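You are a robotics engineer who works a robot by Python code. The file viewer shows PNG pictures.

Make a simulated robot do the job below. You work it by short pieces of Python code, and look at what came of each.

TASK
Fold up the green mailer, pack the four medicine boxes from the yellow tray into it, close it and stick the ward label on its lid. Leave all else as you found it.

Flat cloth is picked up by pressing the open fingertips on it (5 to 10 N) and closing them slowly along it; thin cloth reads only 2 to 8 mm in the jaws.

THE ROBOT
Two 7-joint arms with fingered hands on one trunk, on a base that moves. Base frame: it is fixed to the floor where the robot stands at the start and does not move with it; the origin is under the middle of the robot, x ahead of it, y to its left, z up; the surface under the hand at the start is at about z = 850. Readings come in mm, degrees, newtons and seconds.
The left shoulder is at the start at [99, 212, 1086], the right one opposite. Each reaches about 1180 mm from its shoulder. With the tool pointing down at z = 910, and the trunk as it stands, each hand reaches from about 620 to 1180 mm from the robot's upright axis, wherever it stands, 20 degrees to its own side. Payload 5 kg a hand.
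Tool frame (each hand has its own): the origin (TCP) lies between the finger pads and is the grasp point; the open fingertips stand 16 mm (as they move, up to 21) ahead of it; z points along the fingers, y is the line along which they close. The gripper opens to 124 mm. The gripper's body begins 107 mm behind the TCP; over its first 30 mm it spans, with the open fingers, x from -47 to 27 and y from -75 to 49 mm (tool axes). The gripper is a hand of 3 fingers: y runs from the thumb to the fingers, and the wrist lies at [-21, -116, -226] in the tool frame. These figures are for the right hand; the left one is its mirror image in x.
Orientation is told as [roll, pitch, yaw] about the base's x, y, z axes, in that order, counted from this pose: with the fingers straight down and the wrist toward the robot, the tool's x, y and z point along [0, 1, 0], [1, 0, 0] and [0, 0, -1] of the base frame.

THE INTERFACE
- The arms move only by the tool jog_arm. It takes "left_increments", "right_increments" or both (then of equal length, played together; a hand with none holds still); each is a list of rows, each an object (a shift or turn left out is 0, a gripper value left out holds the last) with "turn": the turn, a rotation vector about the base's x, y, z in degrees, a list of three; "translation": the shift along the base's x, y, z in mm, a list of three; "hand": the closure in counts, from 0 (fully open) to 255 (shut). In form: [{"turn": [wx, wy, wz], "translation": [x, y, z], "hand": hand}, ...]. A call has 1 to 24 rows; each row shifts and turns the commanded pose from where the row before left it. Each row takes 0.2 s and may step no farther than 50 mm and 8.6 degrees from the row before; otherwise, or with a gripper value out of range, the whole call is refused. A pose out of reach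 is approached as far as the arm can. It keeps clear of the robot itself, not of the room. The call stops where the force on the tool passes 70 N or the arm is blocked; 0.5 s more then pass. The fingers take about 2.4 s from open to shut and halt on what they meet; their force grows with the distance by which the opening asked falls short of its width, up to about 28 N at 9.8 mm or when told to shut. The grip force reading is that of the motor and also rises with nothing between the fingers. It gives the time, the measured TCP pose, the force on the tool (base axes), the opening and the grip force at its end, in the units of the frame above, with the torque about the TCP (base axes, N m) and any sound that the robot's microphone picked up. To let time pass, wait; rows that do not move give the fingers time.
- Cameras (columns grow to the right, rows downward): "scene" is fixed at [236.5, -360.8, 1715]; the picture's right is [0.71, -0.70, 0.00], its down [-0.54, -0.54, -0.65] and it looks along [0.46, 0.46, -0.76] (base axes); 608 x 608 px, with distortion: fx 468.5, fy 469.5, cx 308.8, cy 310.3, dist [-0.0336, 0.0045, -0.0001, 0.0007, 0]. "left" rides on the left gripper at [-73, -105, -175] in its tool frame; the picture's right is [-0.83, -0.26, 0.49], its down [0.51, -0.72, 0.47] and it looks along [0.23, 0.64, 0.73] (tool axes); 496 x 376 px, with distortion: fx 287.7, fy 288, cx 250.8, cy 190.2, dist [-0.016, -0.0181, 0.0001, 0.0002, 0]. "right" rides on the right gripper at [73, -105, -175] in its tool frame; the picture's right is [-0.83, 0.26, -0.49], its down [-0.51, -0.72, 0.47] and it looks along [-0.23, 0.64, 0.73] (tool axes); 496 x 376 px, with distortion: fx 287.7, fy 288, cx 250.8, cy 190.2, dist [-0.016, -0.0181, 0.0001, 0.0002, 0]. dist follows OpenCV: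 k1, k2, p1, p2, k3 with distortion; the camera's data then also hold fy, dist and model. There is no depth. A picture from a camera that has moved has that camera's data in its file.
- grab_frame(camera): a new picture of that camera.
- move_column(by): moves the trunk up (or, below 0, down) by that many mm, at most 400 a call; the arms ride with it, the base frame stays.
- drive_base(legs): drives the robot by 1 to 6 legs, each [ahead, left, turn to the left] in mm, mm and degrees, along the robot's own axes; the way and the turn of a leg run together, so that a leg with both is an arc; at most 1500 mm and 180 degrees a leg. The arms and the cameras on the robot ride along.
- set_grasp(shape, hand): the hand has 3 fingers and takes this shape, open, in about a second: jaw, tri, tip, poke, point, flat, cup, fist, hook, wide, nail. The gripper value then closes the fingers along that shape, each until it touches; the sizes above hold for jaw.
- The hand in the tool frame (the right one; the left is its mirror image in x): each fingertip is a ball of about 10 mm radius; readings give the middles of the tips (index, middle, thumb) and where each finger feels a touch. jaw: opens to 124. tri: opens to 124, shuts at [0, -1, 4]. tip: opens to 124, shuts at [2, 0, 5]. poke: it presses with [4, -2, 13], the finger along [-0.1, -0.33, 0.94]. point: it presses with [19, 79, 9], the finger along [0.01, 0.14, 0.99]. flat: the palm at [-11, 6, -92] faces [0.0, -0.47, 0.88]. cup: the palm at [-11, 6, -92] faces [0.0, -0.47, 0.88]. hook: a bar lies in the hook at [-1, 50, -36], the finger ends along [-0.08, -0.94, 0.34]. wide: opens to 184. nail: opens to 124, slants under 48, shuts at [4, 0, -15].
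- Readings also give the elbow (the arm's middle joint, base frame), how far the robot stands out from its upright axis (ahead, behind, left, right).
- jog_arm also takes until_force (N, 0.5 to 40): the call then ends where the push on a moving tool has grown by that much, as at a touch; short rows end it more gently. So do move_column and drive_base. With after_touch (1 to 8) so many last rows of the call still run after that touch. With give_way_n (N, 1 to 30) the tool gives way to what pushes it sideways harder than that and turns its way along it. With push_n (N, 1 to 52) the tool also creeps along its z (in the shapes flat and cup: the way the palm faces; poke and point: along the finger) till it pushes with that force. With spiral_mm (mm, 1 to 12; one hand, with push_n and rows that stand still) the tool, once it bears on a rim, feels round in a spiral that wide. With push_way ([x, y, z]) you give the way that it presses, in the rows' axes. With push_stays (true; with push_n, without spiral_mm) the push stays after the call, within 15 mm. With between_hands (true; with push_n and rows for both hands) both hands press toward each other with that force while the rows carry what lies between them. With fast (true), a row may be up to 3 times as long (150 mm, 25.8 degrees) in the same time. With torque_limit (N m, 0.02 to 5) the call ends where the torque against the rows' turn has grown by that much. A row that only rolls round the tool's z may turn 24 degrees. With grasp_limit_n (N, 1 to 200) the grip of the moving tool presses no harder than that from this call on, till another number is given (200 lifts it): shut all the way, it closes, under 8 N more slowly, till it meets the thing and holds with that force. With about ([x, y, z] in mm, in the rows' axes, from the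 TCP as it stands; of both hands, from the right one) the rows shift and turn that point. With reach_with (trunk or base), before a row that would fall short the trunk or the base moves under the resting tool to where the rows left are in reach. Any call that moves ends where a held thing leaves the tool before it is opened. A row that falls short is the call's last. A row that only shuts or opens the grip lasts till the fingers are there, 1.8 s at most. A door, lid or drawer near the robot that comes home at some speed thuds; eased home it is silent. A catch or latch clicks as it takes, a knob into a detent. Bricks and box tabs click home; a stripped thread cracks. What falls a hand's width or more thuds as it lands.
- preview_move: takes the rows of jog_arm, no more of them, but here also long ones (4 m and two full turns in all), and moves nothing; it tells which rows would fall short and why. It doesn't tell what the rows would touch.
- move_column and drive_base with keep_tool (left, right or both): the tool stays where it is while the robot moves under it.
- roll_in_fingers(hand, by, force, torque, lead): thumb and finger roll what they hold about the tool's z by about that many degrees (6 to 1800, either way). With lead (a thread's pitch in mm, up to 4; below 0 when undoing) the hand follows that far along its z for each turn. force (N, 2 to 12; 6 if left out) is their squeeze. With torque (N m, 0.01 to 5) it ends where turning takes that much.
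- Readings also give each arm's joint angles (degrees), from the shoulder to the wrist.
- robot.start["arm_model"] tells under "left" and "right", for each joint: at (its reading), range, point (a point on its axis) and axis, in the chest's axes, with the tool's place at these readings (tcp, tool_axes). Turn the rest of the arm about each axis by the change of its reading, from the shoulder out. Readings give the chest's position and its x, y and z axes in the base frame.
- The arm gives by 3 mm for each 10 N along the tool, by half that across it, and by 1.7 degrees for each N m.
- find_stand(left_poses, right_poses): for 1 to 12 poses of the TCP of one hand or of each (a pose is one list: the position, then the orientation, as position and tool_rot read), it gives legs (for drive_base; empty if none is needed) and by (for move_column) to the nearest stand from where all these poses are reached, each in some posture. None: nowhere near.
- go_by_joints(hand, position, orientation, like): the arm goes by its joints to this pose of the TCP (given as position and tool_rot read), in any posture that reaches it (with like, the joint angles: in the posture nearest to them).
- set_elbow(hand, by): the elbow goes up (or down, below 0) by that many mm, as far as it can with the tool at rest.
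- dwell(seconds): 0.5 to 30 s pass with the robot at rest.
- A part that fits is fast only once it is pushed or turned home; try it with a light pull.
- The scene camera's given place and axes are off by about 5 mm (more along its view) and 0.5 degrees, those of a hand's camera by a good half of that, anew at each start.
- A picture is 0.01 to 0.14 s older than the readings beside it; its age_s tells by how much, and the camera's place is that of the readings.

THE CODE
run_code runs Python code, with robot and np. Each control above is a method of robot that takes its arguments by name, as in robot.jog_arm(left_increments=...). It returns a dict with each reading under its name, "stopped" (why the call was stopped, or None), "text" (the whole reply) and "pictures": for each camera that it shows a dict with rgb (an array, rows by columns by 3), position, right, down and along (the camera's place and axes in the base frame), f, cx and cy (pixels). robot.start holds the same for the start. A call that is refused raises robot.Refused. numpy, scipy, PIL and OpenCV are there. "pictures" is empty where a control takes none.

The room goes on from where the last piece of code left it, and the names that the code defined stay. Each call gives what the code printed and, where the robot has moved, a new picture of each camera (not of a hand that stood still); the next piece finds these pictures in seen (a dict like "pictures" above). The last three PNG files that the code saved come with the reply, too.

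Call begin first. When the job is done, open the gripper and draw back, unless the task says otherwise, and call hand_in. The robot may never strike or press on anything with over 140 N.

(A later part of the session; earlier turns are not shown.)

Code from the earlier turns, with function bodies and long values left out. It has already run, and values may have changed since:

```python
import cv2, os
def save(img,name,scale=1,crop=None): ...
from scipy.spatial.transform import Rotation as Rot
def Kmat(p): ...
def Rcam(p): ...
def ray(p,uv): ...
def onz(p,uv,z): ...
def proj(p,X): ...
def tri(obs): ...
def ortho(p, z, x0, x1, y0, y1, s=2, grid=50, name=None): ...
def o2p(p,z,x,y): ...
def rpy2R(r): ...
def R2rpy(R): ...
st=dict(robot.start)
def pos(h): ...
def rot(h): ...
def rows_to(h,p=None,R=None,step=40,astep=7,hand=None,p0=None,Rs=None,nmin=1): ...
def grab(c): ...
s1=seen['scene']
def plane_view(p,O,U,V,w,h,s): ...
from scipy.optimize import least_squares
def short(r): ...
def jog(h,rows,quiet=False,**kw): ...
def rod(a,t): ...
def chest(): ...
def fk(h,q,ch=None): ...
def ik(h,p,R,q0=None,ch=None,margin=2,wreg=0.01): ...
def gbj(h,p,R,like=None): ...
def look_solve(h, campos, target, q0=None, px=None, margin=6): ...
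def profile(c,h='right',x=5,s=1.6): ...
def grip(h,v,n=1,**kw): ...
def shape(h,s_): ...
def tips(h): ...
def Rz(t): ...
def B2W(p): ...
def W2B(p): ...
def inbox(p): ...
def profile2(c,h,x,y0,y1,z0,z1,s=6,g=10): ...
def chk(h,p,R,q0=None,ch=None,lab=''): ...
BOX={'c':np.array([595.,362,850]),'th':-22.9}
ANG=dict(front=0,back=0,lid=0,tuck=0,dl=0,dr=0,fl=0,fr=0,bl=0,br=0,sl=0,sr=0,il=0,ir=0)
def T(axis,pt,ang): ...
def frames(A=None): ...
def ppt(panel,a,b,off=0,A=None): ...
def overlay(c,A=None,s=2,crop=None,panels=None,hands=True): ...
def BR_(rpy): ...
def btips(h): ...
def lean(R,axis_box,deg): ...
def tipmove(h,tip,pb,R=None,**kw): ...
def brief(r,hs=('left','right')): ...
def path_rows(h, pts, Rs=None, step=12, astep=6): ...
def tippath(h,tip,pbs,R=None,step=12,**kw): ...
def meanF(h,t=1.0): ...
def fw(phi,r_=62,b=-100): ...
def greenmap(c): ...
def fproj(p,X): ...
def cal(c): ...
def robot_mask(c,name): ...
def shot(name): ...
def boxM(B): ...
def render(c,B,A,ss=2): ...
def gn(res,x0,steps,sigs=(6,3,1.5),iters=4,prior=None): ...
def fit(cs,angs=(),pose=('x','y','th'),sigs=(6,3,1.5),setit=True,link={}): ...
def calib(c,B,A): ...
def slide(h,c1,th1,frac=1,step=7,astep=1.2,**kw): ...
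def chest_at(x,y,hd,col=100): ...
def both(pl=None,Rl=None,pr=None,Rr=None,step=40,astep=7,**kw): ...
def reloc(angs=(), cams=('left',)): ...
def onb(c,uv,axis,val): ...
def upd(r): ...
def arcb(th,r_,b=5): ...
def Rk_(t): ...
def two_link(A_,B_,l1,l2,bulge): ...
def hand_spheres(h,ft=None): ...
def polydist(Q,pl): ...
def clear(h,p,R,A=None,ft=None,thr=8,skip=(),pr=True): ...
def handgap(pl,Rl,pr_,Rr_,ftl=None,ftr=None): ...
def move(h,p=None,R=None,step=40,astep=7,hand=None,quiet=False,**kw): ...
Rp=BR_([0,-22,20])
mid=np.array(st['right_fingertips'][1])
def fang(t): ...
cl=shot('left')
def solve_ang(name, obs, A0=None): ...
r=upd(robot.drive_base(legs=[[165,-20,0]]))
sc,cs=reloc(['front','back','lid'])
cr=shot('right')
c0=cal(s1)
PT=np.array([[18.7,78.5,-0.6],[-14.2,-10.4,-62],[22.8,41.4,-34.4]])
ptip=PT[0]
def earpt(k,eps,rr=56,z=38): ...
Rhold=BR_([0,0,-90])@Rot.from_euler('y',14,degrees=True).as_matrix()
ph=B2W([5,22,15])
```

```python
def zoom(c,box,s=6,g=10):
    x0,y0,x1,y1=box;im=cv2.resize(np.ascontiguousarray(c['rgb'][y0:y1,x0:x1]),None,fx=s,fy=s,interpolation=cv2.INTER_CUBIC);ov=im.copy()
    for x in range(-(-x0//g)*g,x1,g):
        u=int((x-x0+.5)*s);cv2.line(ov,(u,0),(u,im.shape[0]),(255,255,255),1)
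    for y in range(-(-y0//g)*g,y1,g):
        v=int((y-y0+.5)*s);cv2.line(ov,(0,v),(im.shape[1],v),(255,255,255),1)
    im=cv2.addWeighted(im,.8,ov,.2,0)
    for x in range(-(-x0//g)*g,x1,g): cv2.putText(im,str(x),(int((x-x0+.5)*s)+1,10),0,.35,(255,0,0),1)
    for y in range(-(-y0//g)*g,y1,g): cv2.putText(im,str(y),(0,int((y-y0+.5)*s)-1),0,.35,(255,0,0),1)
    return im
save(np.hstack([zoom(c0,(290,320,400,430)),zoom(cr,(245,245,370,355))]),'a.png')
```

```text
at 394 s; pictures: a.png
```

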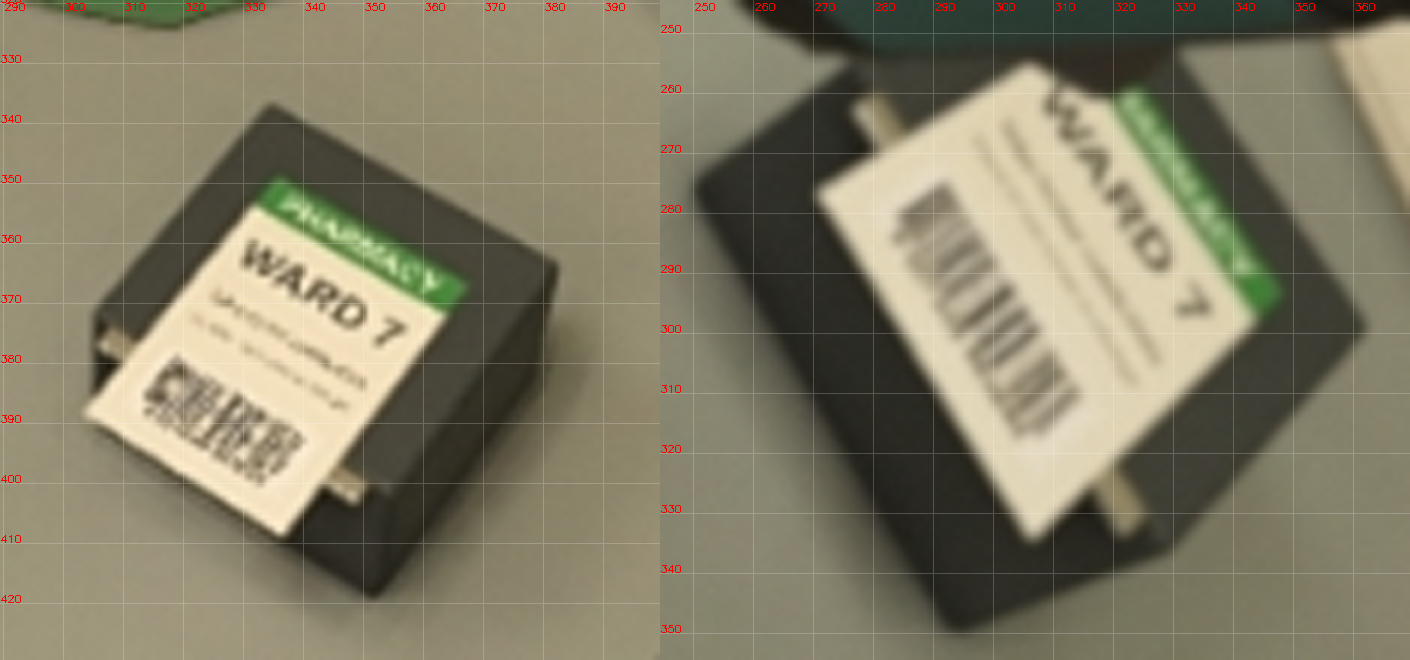

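```python
for n,a,b in [('lab FL',(303,388.5),(270,276.5)),('lab FR',(337,409.3),(306.3,335)),('lab BR',(367.6,367),(348,293)),('top BR',(382.7,363.5),(362.5,299)),('top FR',(355,401),(329.5,337)),('bot FR',(352,419.5),(294,350.5)),('bot FL',(305,388),(250,275.5))]:
    X,e=tri([(c0,a),(cr,b)]);print(n,X,W2B(X),np.round(e,1))
```

```text
lab FL [558.8 -22.1 924.8] [  39.1 -410.8   74.8] [1.5 1.5]
lab FR [574.9 -98.9 923.1] [  44.6 -489.    73.1] [1.3 1.3]
lab BR [684.5 -77.5 928.2] [ 156.1 -482.6   78.2] [1.3 1.3]
top BR [713.3 -93.  926.3] [ 182.6 -501.9   76.3] [0.6 0.6]
top FR [ 610.6 -112.3  924.5] [  78.2 -507.1   74.5] [0.3 0.3]
bot FR [ 608.6 -112.6  855.1] [  76.1 -507.1    5.1] [0.9 0.9]
bot FL [589.6   4.8 854.8] [  73.3 -388.3    4.8] [0.6 0.6]
at 394 s; pictures: none, as the robot has not moved
```

```python
for k,yaws in (('fr',(50,65,80,85)),('br',(85,85,80,75))):
    for eps,yw in zip((0,45,90,120),yaws):
        R_=BR_([0,-17,yw]);p_=B2W(earpt(k,eps))-R_@ptip;clear('right',p_,R_,{k:eps},PT)
r=move('left',B2W([-70,80,150]),Rhold)
r=move('left',B2W([-5,22,105]),Rhold,step=20)
r=move('left',B2W([5,22,28]),Rhold,step=15)
r=move('left',B2W([5,22,5]),step=4,until_force=5)
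r=jog('left',[{}]*6,push_n=15,push_way=[0,0,-1],push_stays=True);print(btips('left'))
r=upd(robot.set_elbow(hand='right',by=-100));print(st['right_joint angles'],st['right_elbow'])
R_=BR_([0,-17,50])
r=tipmove('right',ptip,(-125,-200,130),R_)
r=tipmove('right',ptip,(-115,-185,40),R_,step=20)
es=(0,15,30,45,60,75,90,105,118)
r=tippath('right',ptip,[earpt('fr',e) for e in es],[BR_([0,-17,np.interp(e,[0,45,90,120],[50,65,80,85])]) for e in es],step=8,until_force=7);print(meanF('right'),btips('right')[0])
cl=shot('left');cr=shot('right');ANG['fr']=115
save(np.hstack([overlay(cl,s=1.6),overlay(cr,s=1.6)]),'a.png')
```

```text
right [-127. -248.   15.] {'fr:indexT': 0}
right [ -65. -247.   18.] {'fr:indexT': 0}
right [ -20. -212.   19.] {'fr:indexT': 0}
right [ -14. -182.   19.] {'fr:indexT': 0}
right [ 104. -255.   16.] {'br:indexT': 0}
right [  61. -247.   17.] {'br:indexT': 0}
right [  29. -212.   17.] {'br:indexT': 0}
right [  24. -183.   17.] {'dr:palm': 5, 'br:indexT': 0}
L: p[383.4 448.2 999.1] r[ 13.8   0.3 -81.8] F[ 1.   0.4 -0.1] w117.8 g0.0 | 
L: p[457.6 402.6 956.4] r[ 14.1  -0.4 -82.4] F[-0.1  0.  -0.2] w117.8 g0.2 | 
L: p[466.8 400.9 875. ] r[ 14.1  -0.4 -82.4] F[ 0.2 -0.2  0.4] w117.8 g0.1 | 
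L: p[466.3 401.7 865.2] r[ 13.8  -0.8 -82.4] F[0.5 1.  1.8] w117.6 g0.0 |  STOP:stopped in row 6 (left hand): the force on the tool changed by as much as was asked; the commanded pose now li >left_touch: [[-9.3, 70.6, 11.8], -, -]
L: p[465.8 402.1 863.9] r[ 14.   -0.9 -82.3] F[ 0.8  1.8 15.8] w113.8 g0.1 |  >left_mean force: [-0.03, 1.98, 12.29] >left_still pressing with: 15 >left_touch: [[-13.6, 79.5, 10.0], -, [-3.1, -78.3, 9.7]]
[[ -2.2 -51.    9.5]
 [ 21.2 -50.2  14.4]
 [  6.   95.3  12.2]]
[44.8, 76.2, -9.5, 98.1, 106.2, -63.7, -38.9] [-65.1, -234.5, 1159.9]
R: p[341.6  90.9 956.9] r[  0.  -16.9  57.7] F[0.2 0.5 0.5] w119.1 g0.1 | 
R: p[352.7 107.8 865.5] r[  0.  -17.   57.9] F[-0.6 -1.2  0. ] w119.1 g0.0 | 
R: p[476.1 193.8 868.8] r[ -0.2 -17.1  92.4] F[ 0.6 -1.1  0.4] w118.9 g0.0 |  >right_touch: [[25.5, 84.5, 7.7], -, -]
[ 0.2 -0.9  0.1] [ -26.4 -111.    42.2]
at 420 s; pictures: scene, right, left, a.png
```

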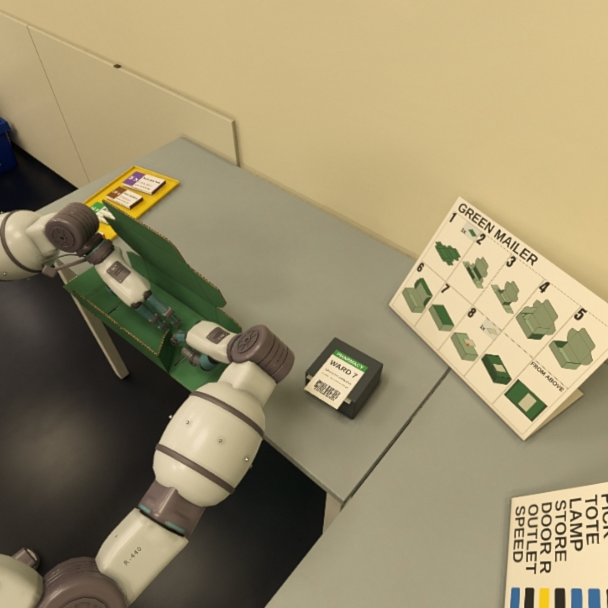

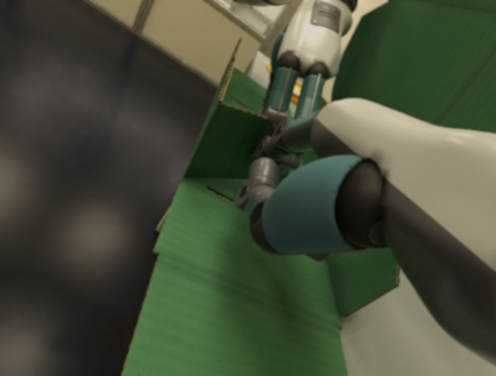

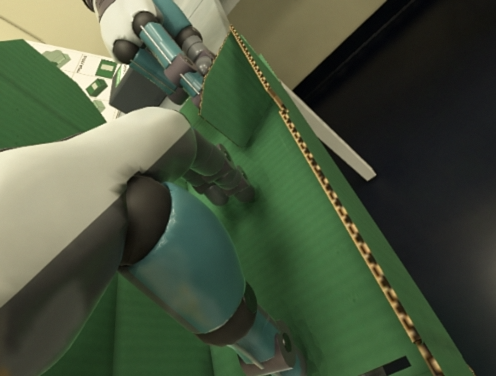

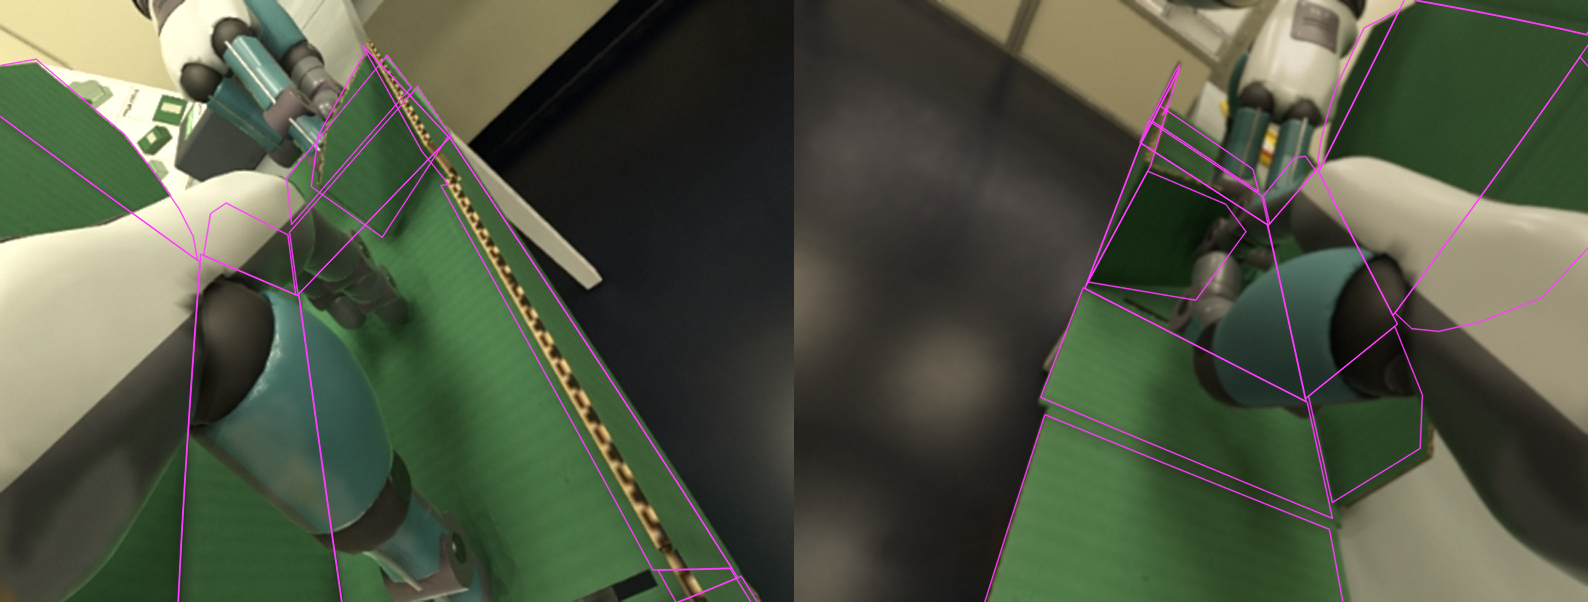

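```python
r=tippath('right',ptip,[earpt('fr',122)],step=4,quiet=True);upd(robot.dwell(seconds=.5))
r=tipmove('right',ptip,(-22,-165,40),step=8)
R_=BR_([0,-17,85])
r=tipmove('right',ptip,(10,-222,42),R_,step=20)
r=tipmove('right',ptip,(102,-222,42),R_,step=20)
r=tipmove('right',ptip,(102,-182,38),R_,step=10,until_force=5)
es=(0,15,30,45,60,75,90,105,122)
r=tippath('right',ptip,[earpt('br',e) for e in es],[BR_([0,-17,np.interp(e,[0,45,90,120],[85,85,78,72])]) for e in es],step=8,until_force=7);print(meanF('right'),btips('right')[0])
cl0=shot('left')
r=tipmove('right',ptip,(20,-165,42),step=8)
r=tipmove('right',ptip,(-10,-230,70),BR_([0,-10,70]),step=20)
upd(robot.dwell(seconds=1))
cl=shot('left');cr=shot('right');sc=shot('scene');ANG.update(fr=90,br=90,front=85)
save(np.hstack([overlay(cl,s=1.6),overlay(cr,s=1.6)]),'a.png')
save(np.hstack([zoom(cl,(150,0,330,170),4),zoom(cr,(130,10,330,180),4)]),'b.png')
```

```text
R: p[485.8 140.  866.9] r[ -0.3 -17.1  92.4] F[ 0.2 -0.3  0.4] w118.8 g0.0 | 
R: p[526.7  86.9 867.3] r[  0.3 -17.2  92.8] F[-0.2  0.2  0.2] w0.0 g0.0 | 
R: p[616.   98.3 868.5] r[  0.  -17.1  92.9] F[-0.1 -0.3  1.2] w0.0 g0.0 | 
R: p[614.4 140.6 865. ] r[ -0.1 -16.8  93. ] F[-0.7  0.7 -0.1] w0.0 g0.1 | 
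R: p[572.1 137.8 867.2] r[  0.1 -17.   91.5] F[ 4.4 -1.7 -0.8] w119.0 g0.1 |  STOP:stopped in row 8 (right hand): the force on the tool changed by as much as was asked; the commanded pose now l >right_touch: [[26.4, 84.6, 8.6], -, -]
[ 3.7 -2.7 -0.7] [  62.8 -179.9   39.9]
R: p[526.1 146.5 868.1] r[ -0.1 -17.   92.5] F[-0.2 -0.2 -0.1] w119.0 g0.0 |  >right_touch: [[25.7, 84.8, 6.9], -, -]
R: p[485.8  70.1 906.5] r[  0.3 -10.1  77.8] F[-0.8  0.1 -0.1] w119.0 g0.0 |
at 441 s; pictures: scene, right, a.png, b.png
```

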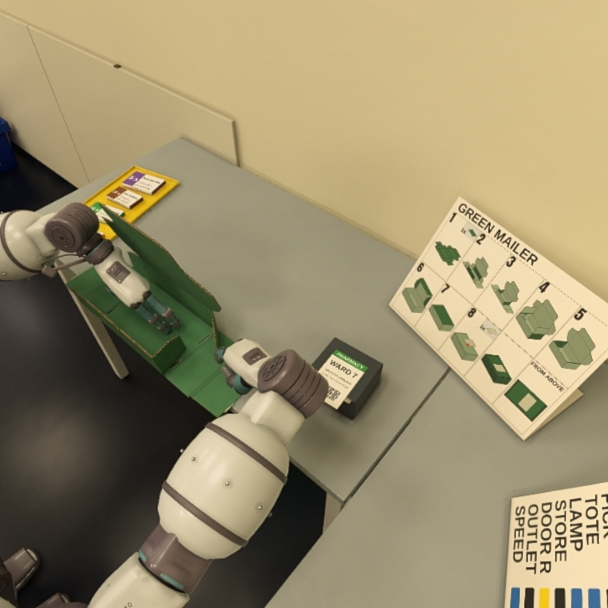

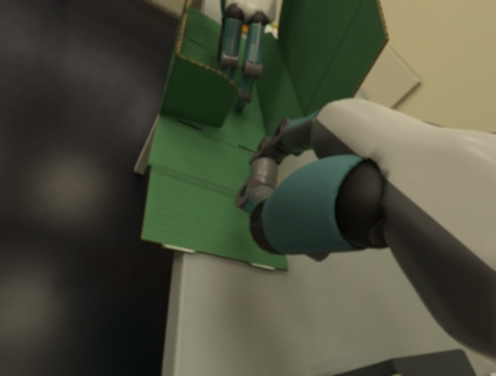

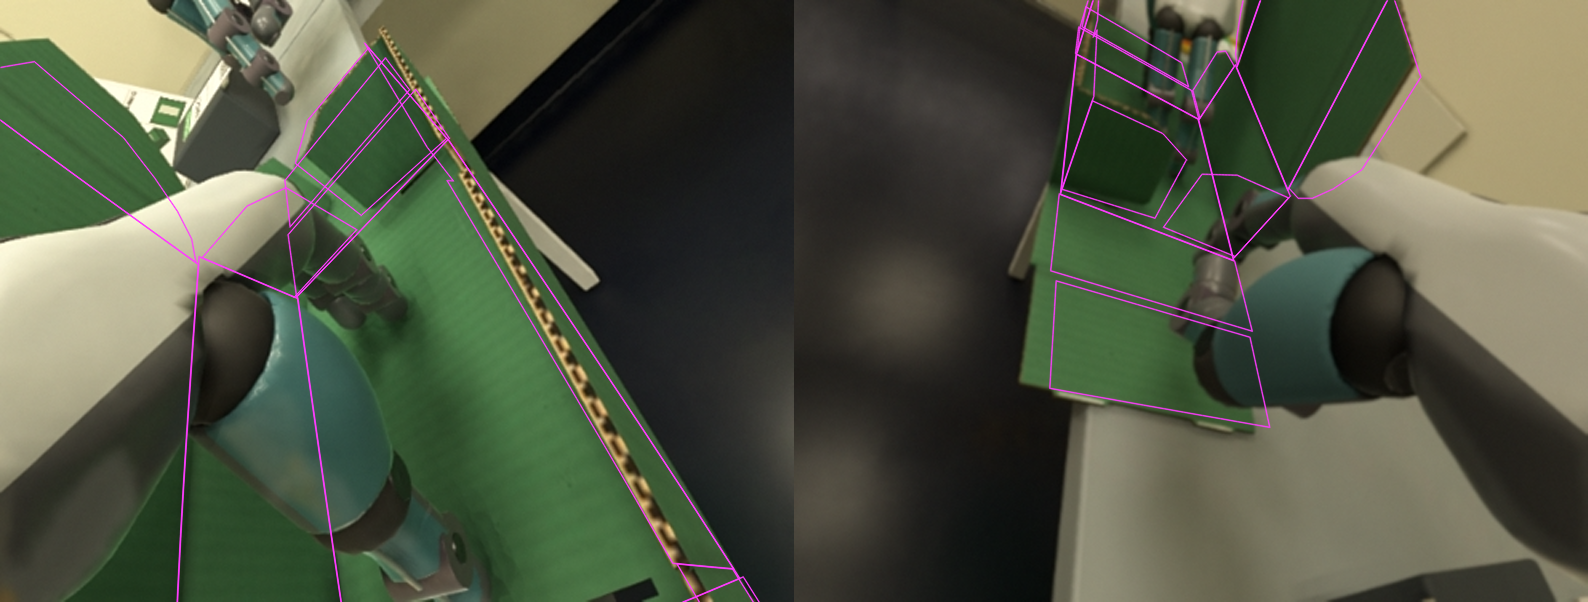

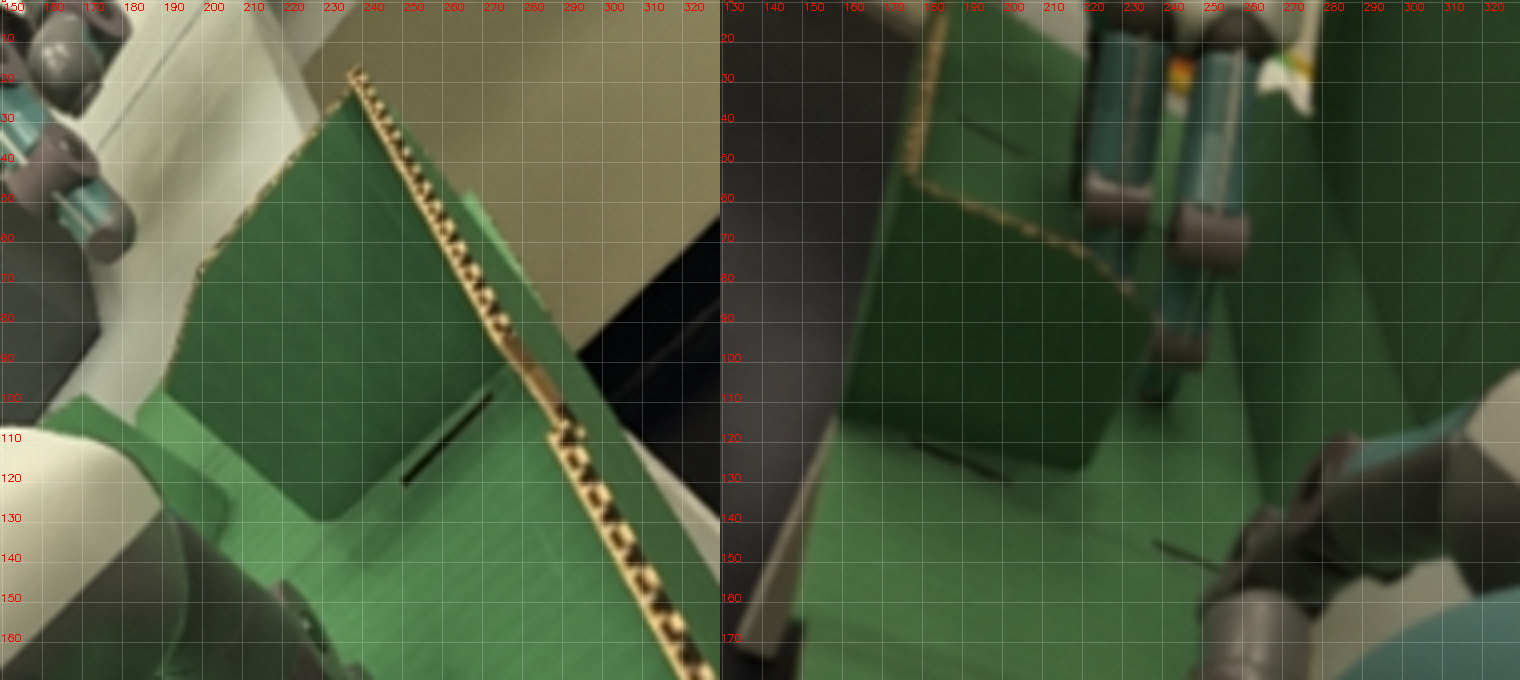

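```python
r=tipmove('right',ptip,(-70,-290,110),BR_([0,-5,55]),step=25)
cl=shot('left');cr=shot('right');sc=shot('scene');ANG.update(br=50,fr=92,front=83);BOX['th']=5
fit([sc,cr],['back','lid'],sigs=(3,1.5))
save(np.hstack([overlay(sc,s=4,crop=(100,230,300,420))[:750],overlay(cr,s=2.6,crop=(50,0,400,290))[:750]]),'a.png')
```

```text
R: p[416.9   5.1 952.2] r[-0.3 -4.9 63. ] F[ 0.3 -0.2 -0.3] w119.0 g0.1 | 
fit {'x': 463.9, 'y': 377.9, 'th': 5.1, 'back': 91.6, 'lid': 15.3} 1796.5
at 445 s; pictures: scene, right, a.png
```

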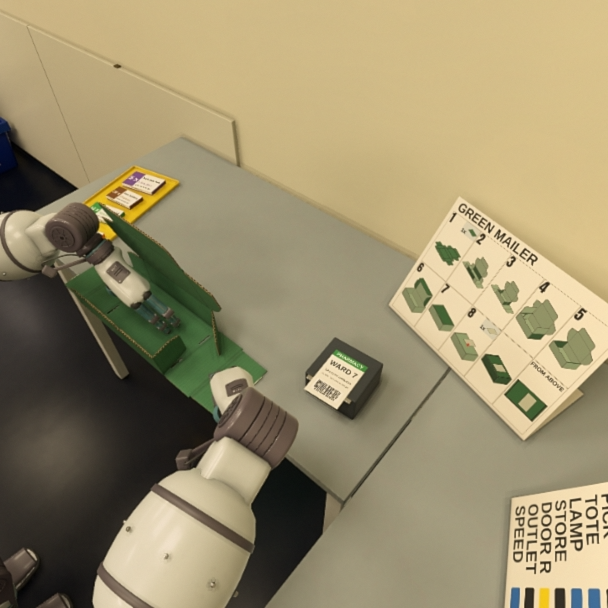

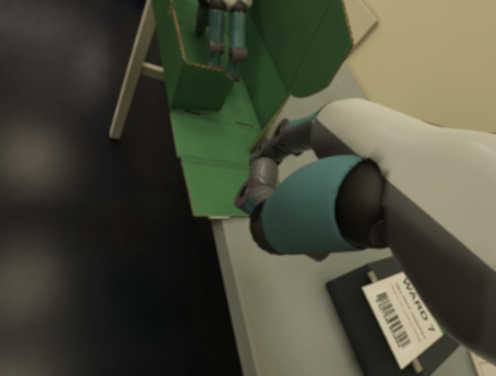

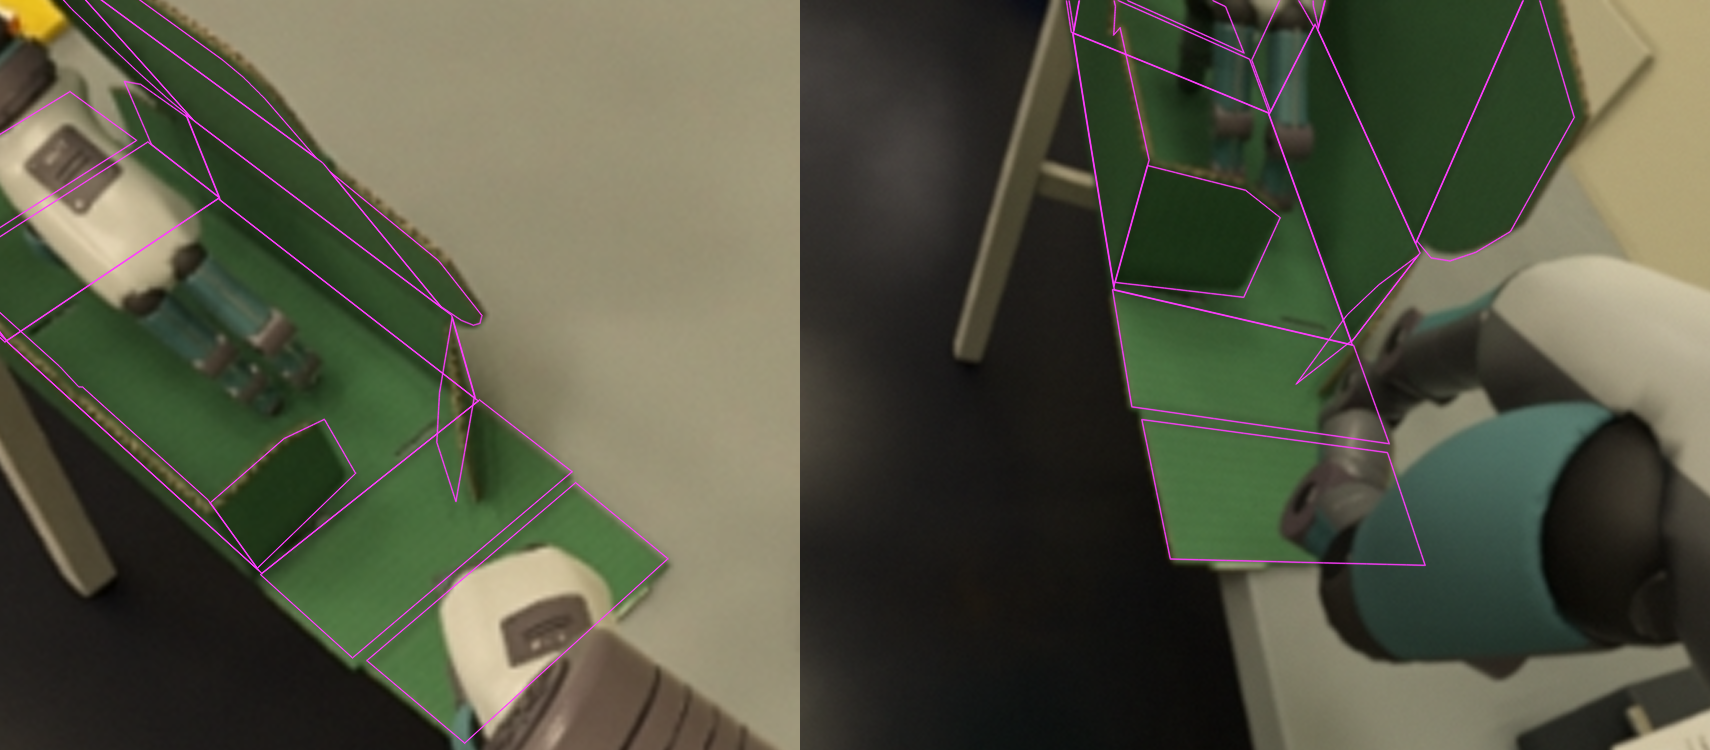

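```python
ANG.update(br=40,fr=95,front=83)
def must(r):
    if r['stopped'] or short(r): raise RuntimeError('stopped')
    return r
R_=BR_([0,-12,80])
r=tipmove('right',ptip,(60,-225,60),R_,step=25)
r=tipmove('right',ptip,earpt('br',15,58,27),R_,step=10)
es=(30,45,60,75,90,105,119)
r=tippath('right',ptip,[earpt('br',e,56,27+max(0,e-40)*.1) for e in es],[BR_([0,-12-max(0,e-60)*.1,np.interp(e,[0,45,90,120],[80,80,78,72])]) for e in es],step=6,until_force=8);print(meanF('right'),btips('right')[0]);must(r)
r=tipmove('right',ptip,(22,-165,38),step=8)
r=tipmove('right',ptip,(-70,-290,110),BR_([0,-5,55]),step=25)
cl=shot('left');cr=shot('right');sc=shot('scene');ANG.update(br=90)
fit([sc,cr],['back','lid'],sigs=(3,1.5))
save(np.hstack([overlay(sc,s=4,crop=(100,230,300,420))[:750],overlay(cr,s=2.6,crop=(50,0,400,290))[:750]]),'a.png')
```

```text
R: p[555.6  80.2 891.9] r[  0.4 -11.9  85. ] F[ 0.7 -0.4  0.5] w119.0 g0.2 | 
R: p[568.2 125.4 862.5] r[ -0.4 -11.8  85.1] F[0.2 0.3 0.7] w119.0 g0.0 | 
R: p[497.3 196.9 859.8] r[  0.5 -18.1  77.2] F[-1.5 -1.3 -0.6] w0.0 g0.0 |  >right_touch: [[15.4, 85.3, 7.6], -, -]
[-0.6 -0.7  0. ] [  22.2 -107.6   33.1]
R: p[502.4 138.4 862.9] r[  0.3 -18.2  77.3] F[0.  0.7 0.2] w0.0 g0.1 | 
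R: p[397.4   6.2 952. ] r[ 0.  -4.9 60.1] F[ 0.3 -0.1  0.7] w0.0 g0.1 | 
fit {'x': 464.1, 'y': 377.0, 'th': 5.3, 'back': 87.4, 'lid': 14.5} 1821.4
at 462 s; pictures: scene, right, a.png
```

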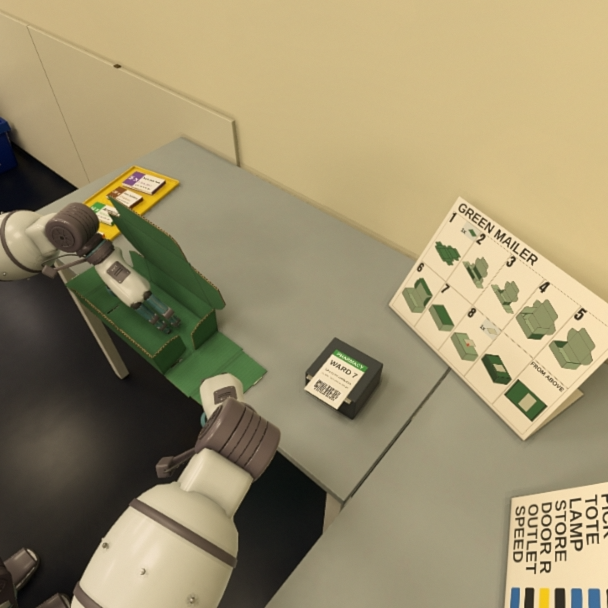

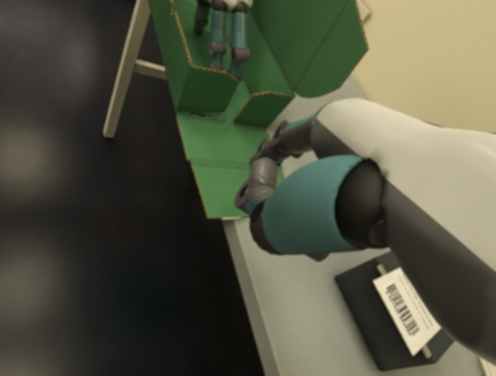

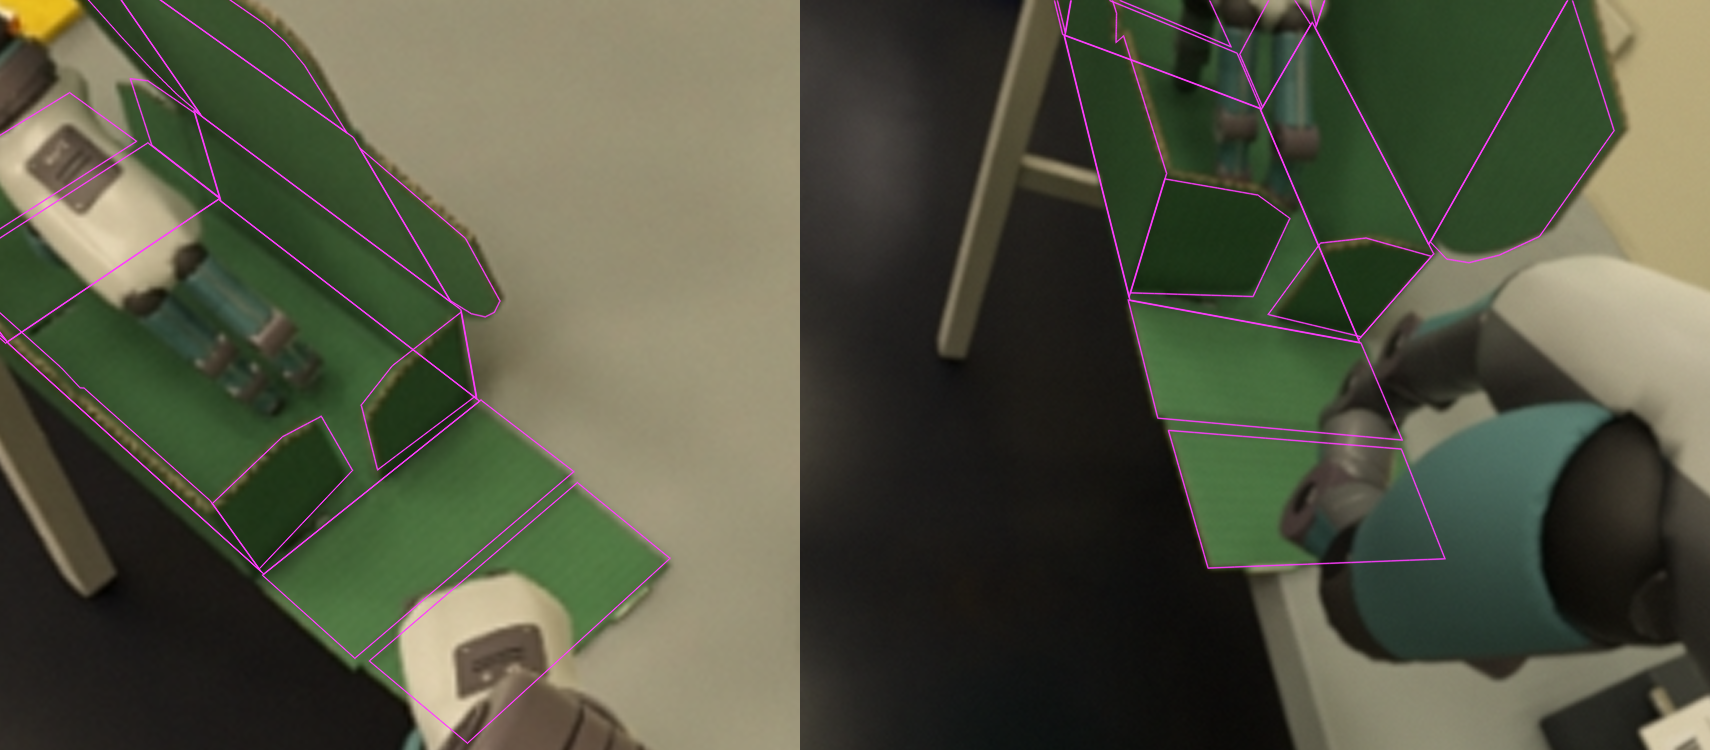

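```python
r=move('left',pos('left')+[0,0,12],step=3,quiet=True)
r=move('left',B2W([-5,22,110]),Rhold,step=15,quiet=True)
r=move('left',B2W([-110,150,160]),BR_([0,0,-65]))
r=move('left',B2W([-130,300,150]),BR_([0,-10,-55]))
shape('left','point');shape('right','jaw')
RholdR=BR_([0,0,90])@Rot.from_euler('y',-14,degrees=True).as_matrix();phR=B2W([5,-15,15])
clear('right',phR,RholdR,{'fl':120,'bl':120});chk('right',phR,RholdR,st['right_joint angles'])
clear('right',B2W([-10,-15,105]),RholdR);clear('right',B2W([-80,-80,140]),RholdR)
PTL=PT*[-1,1,1];ptl=PTL[0]
for k,yaws in (('fl',(50,65,80,85)),('bl',(85,85,78,72))):
    for eps,yw in zip((0,45,90,120),yaws):
        R_=BR_([0,-12,-yw]);p_=B2W(earpt(k,eps,56,28))-R_@ptl
        clear('left',p_,R_,{k:eps},PTL);chk('left',p_,R_,st['left_joint angles']);print('   gap',handgap(p_,R_,phR,RholdR,PTL,None))
```

```text
L: p[ 340.9  517.6 1008.1] r[ -0.1  -0.2 -59.8] F[ 0.   0.6 -0.1] w117.3 g0.1 | 
L: p[ 310.   661.9 1000. ] r[  0.  -10.1 -49.8] F[ 0.5 -0.7  0.1] w117.3 g0.1 | 
right [  5. -15.  15.] {'base:thumbT': -5, 'base:middleT': 1, 'base:indexT': -5, 'table:thumbT': -2, 'table:middleT': 4, 'table:indexT': -2}
 right [470.4 362.5 865. ] [-14.    0.   95.3] q [ 64.  37. -38. 100.  74. -76. -56.] err 0.0 0.0 elb [116. -25. 970.] wr [ 447.  244. 1089.]
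right [-10. -15. 105.] {}
right [-80. -80. 140.] {}
left [-129.  250.   11.] {'fl:indexT': 0}
 left [312.5 613.8 860.9] [ -0.  -12.  -44.7] q [ 36.  43. -21. 126.  56. -63.  -9.] err 0.0 0.0 elb [-139.  969.  916.] wr [ 214.  742. 1057.]
   gap (134, 'indexT', 'indexT')
left [-67. 248.  16.] {'fl:indexT': 0}
 left [374.6 618.2 866.2] [  0.  -12.  -59.7] q [ 47.  41. -24. 112.  73. -68. -30.] err 0.0 0.0 elb [-65. 956. 927.] wr [ 312.  767. 1063.]
   gap (106, 'indexT', 'indexT')
left [-22. 214.  19.] {'fl:indexT': 0}
 left [422.9 587.8 869.2] [  0.  -12.  -74.7] q [ 57.  33. -28.  99.  80. -77. -46.] err 0.0 0.0 elb [ 12. 907. 928.] wr [ 401.  748. 1066.]
   gap (66, 'indexT', 'indexT')
left [-16. 183.  19.] {'fl:indexT': 0}
 left [431.  558.1 869. ] [  0.  -12.  -79.7] q [ 60.  29. -30.  96.  81. -80. -49.] err 0.0 0.0 elb [ 36. 884. 927.] wr [ 423.  720. 1066.]
   gap (39, 'indexT', 'indexT')
left [104. 257.  12.] {'bl:indexT': -1, 'bl:index': 6}
 left [544.3 642.4 862. ] [  0.  -12.  -79.7] q [ 70.  25. -26.  71.  82. -85. -65.] err 0.0 0.0 elb [106. 857. 971.] wr [ 537.  804. 1059.]
   gap (125, 'indexT', 'middleT')
left [ 61. 249.  14.] {'bl:indexT': 0}
 left [502.2 630.6 864. ] [  0.  -12.  -79.7] q [ 66.  28. -27.  81.  83. -84. -60.] err 0.0 0.0 elb [ 73. 877. 953.] wr [ 495.  792. 1061.]
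   gap (103, 'indexT', 'middleT')
left [ 27. 214.  15.] {'bl:indexT': 0}
 left [471.1 592.4 865.1] [ -0.  -12.  -72.7] q [ 61.  30. -28.  92.  79. -77. -48.] err 0.0 0.0 elb [ 42. 888. 935.] wr [ 444.  752. 1062.]
   gap (63, 'indexT', 'middleT')
left [ 20. 184.  15.] {'bl:indexT': 0}
 left [467.1 562.1 865.1] [  0.  -12.  -66.7] q [ 60.  30. -30.  96.  74. -72. -39.] err 0.0 0.0 elb [ 36. 884. 927.] wr [ 423.  718. 1062.]
   gap (34, 'indexT', 'middleT')
at 473 s; pictures: scene, right, left
```

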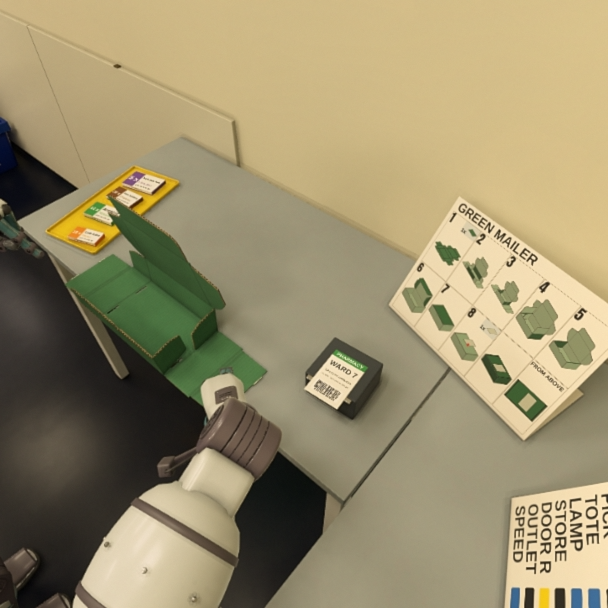

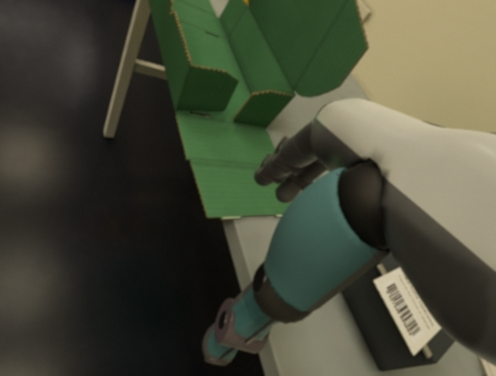

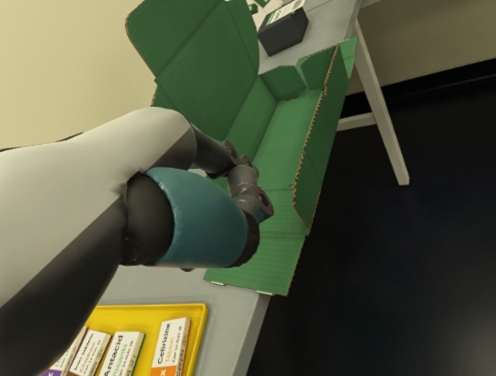

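```python
r=move('right',B2W([-70,-200,150]),BR_([0,0,75]))
r=move('right',B2W([-70,-70,140]),RholdR)
r=move('right',B2W([-5,-15,110]),RholdR,step=20)
r=move('right',B2W([5,-15,28]),RholdR,step=15)
r=move('right',B2W([5,-15,5]),step=4,until_force=5)
r=jog('right',[{}]*6,push_n=18,push_way=[0,0,-1],push_stays=True);print(btips('right'))
R_=BR_([0,-12,-50])
r=tipmove('left',ptl,(-130,200,110),R_)
r=tipmove('left',ptl,(-118,185,32),R_,step=20)
es=(-10,0,15,30,45,60,75,90,105,119)
r=tippath('left',ptl,[earpt('fl',e,56,29) for e in es],[BR_([0,-12-max(0,e-60)*.1,-np.interp(e,[0,45,90,120],[50,65,80,85])]) for e in es],step=7,until_force=8);print(meanF('left'),btips('left')[0]);must(r)
r=tipmove('left',ptl,(-22,165,36),step=8)
R_=BR_([0,-12,-85])
r=tipmove('left',ptl,(10,225,45),R_,step=20)
cl=shot('left');cr=shot('right');ANG['fl']=92
save(np.hstack([overlay(cl,s=1.6),overlay(cr,s=1.6)]),'a.png')
```

```text
R: p[ 412.7  174.1 1000.6] r[-0.2  0.1 80.3] F[ 0.3 -0.1 -0.2] w121.9 g0.0 | 
R: p[400.9 299.9 990.5] r[-14.1  -0.2  95.1] F[-0.1  0.3 -0.4] w121.9 g0.1 | 
R: p[459.5 361.2 959.3] r[-13.7  -0.2  95.1] F[ 0.5  0.2 -0.1] w121.9 g0.0 | 
R: p[470.4 363.4 878. ] r[-14.1   0.   95.7] F[0.1 0.5 0.3] w121.9 g0.0 | 
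R: p[470.5 361.8 866. ] r[-14.   -0.3  95.7] F[0.5 0.  1.7] w122.0 g0.2 |  STOP:stopped in row 6 (right hand): the force on the tool changed by as much as was asked; the commanded pose now l >right_touch: [[11.2, 72.2, 11.9], -, -]
R: p[470.7 362.1 865. ] r[-14.1  -1.   95.7] F[-0.8 -1.5 18.3] w114.9 g0.0 |  >right_mean force: [-0.72, -2.3, 14.68] >right_still pressing with: 18 >right_touch: [[12.3, 79.5, 9.2], -, [3.0, -77.2, 10.4]]
[[ -3.2  57.1  10.5]
 [ 21.5  57.4  16.1]
 [  6.8 -89.5  12.1]]
L: p[277.9 631.9 942.9] r[ -0.1 -12.  -44.8] F[ 0.4 -0.2  1.1] w0.0 g0.1 | 
L: p[287.9 616.7 864.9] r[ -0.1 -12.1 -44.8] F[ 0.4 -0.3  0.1] w0.0 g0.2 | 
L: p[430.5 557.  861.9] r[  0.1 -18.  -79.5] F[0.3 0.6 1.2] w119.1 g0.0 |  >left_touch: [[-25.2, 85.0, 7.1], -, -]
[0.  0.6 0.3] [-29.5 106.9  36.4]
L: p[433.3 615.7 861.5] r[  0.1 -18.  -79.4] F[-0.3 -0.5 -0.5] w119.1 g0.0 | 
L: p[458.6 681.1 878.9] r[  0.2 -12.1 -79.6] F[-0.1 -1.5  0. ] w119.1 g0.0 |
at 499 s; pictures: scene, right, left, a.png
```

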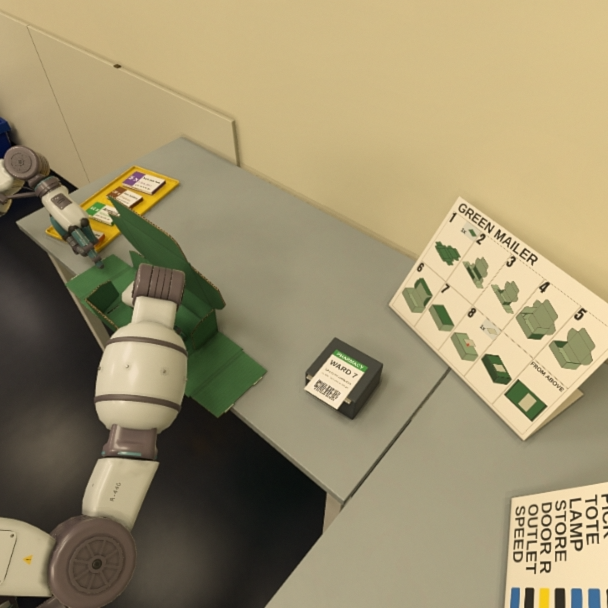

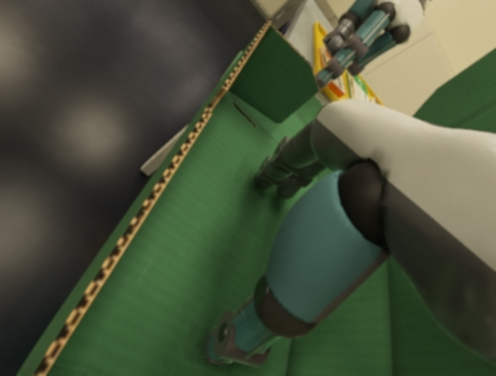

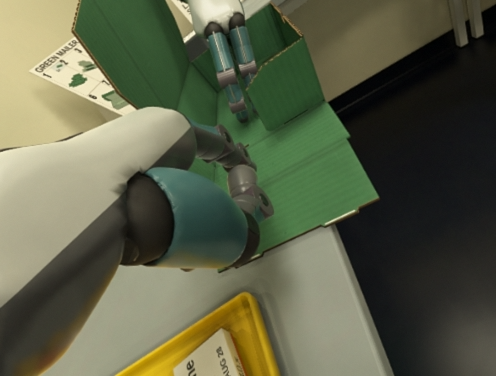

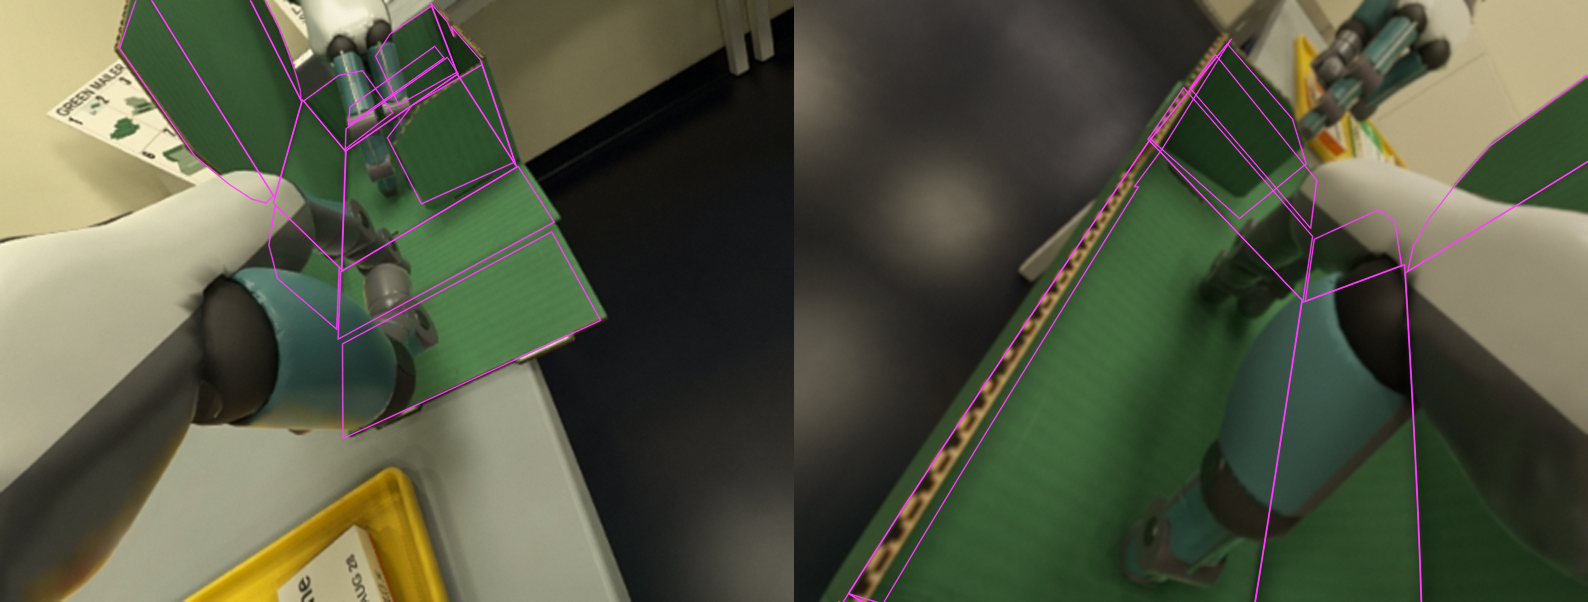

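```python
BOX['c']=B2W([-2,0,0])
R_=BR_([0,-12,-85])
r=tipmove('left',ptl,(102,225,40),R_,step=20)
r=must(tipmove('left',ptl,(102,183,27),R_,step=10,until_force=5))
es=(0,15,30,45,60,75,90,105,120)
r=tippath('left',ptl,[earpt('bl',e,57,25+max(0,e-40)*.1) for e in es],[BR_([0,-12-max(0,e-60)*.1,-np.interp(e,[0,45,90,120],[85,85,78,72])]) for e in es],step=6,until_force=9);print(meanF('left'),btips('left')[0]);must(r)
r=tipmove('left',ptl,(22,165,38),step=8)
r=tipmove('left',ptl,(0,290,130),BR_([0,5,-70]),step=25)
cl=shot('left');cr=shot('right');sc=shot('scene');ANG.update(bl=90,fl=87)
fit([sc,cl],['back','lid'],sigs=(3,1.5))
save(np.hstack([overlay(cl,s=2.4,crop=(100,0,450,300)),overlay(cr,s=2.4,crop=(100,0,450,300))]),'a.png')
```

```text
L: p[547.  688.4 870.9] r[ -0.3 -12.  -79.7] F[-0.1  0.7  0.2] w119.1 g0.0 | 
L: p[550.  647.4 859.8] r[ -0.1 -11.8 -79.6] F[ 0.2 -0.7 -0.4] w119.1 g0.1 | 
L: p[467.1 559.1 863.3] r[  0.2 -17.9 -67.4] F[-0.6  0.  -0.2] w119.1 g0.1 |  >left_touch: [[-14.6, 87.0, 6.7], -, -]
[-0.3  0.5 -0. ] [ 26.8 105.   37. ]
L: p[456.6 619.6 862.4] r[  0.2 -18.1 -67.4] F[1.  0.4 0. ] w119.1 g0.0 | 
L: p[417.7 744.  986.4] r[  0.1   5.1 -64.3] F[-0.1 -0.3  0. ] w119.1 g0.1 | 
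fit {'x': 460.8, 'y': 375.4, 'th': 5.3, 'back': 86.5, 'lid': 13.5} 1859.3
at 518 s; pictures: scene, left, a.png
```

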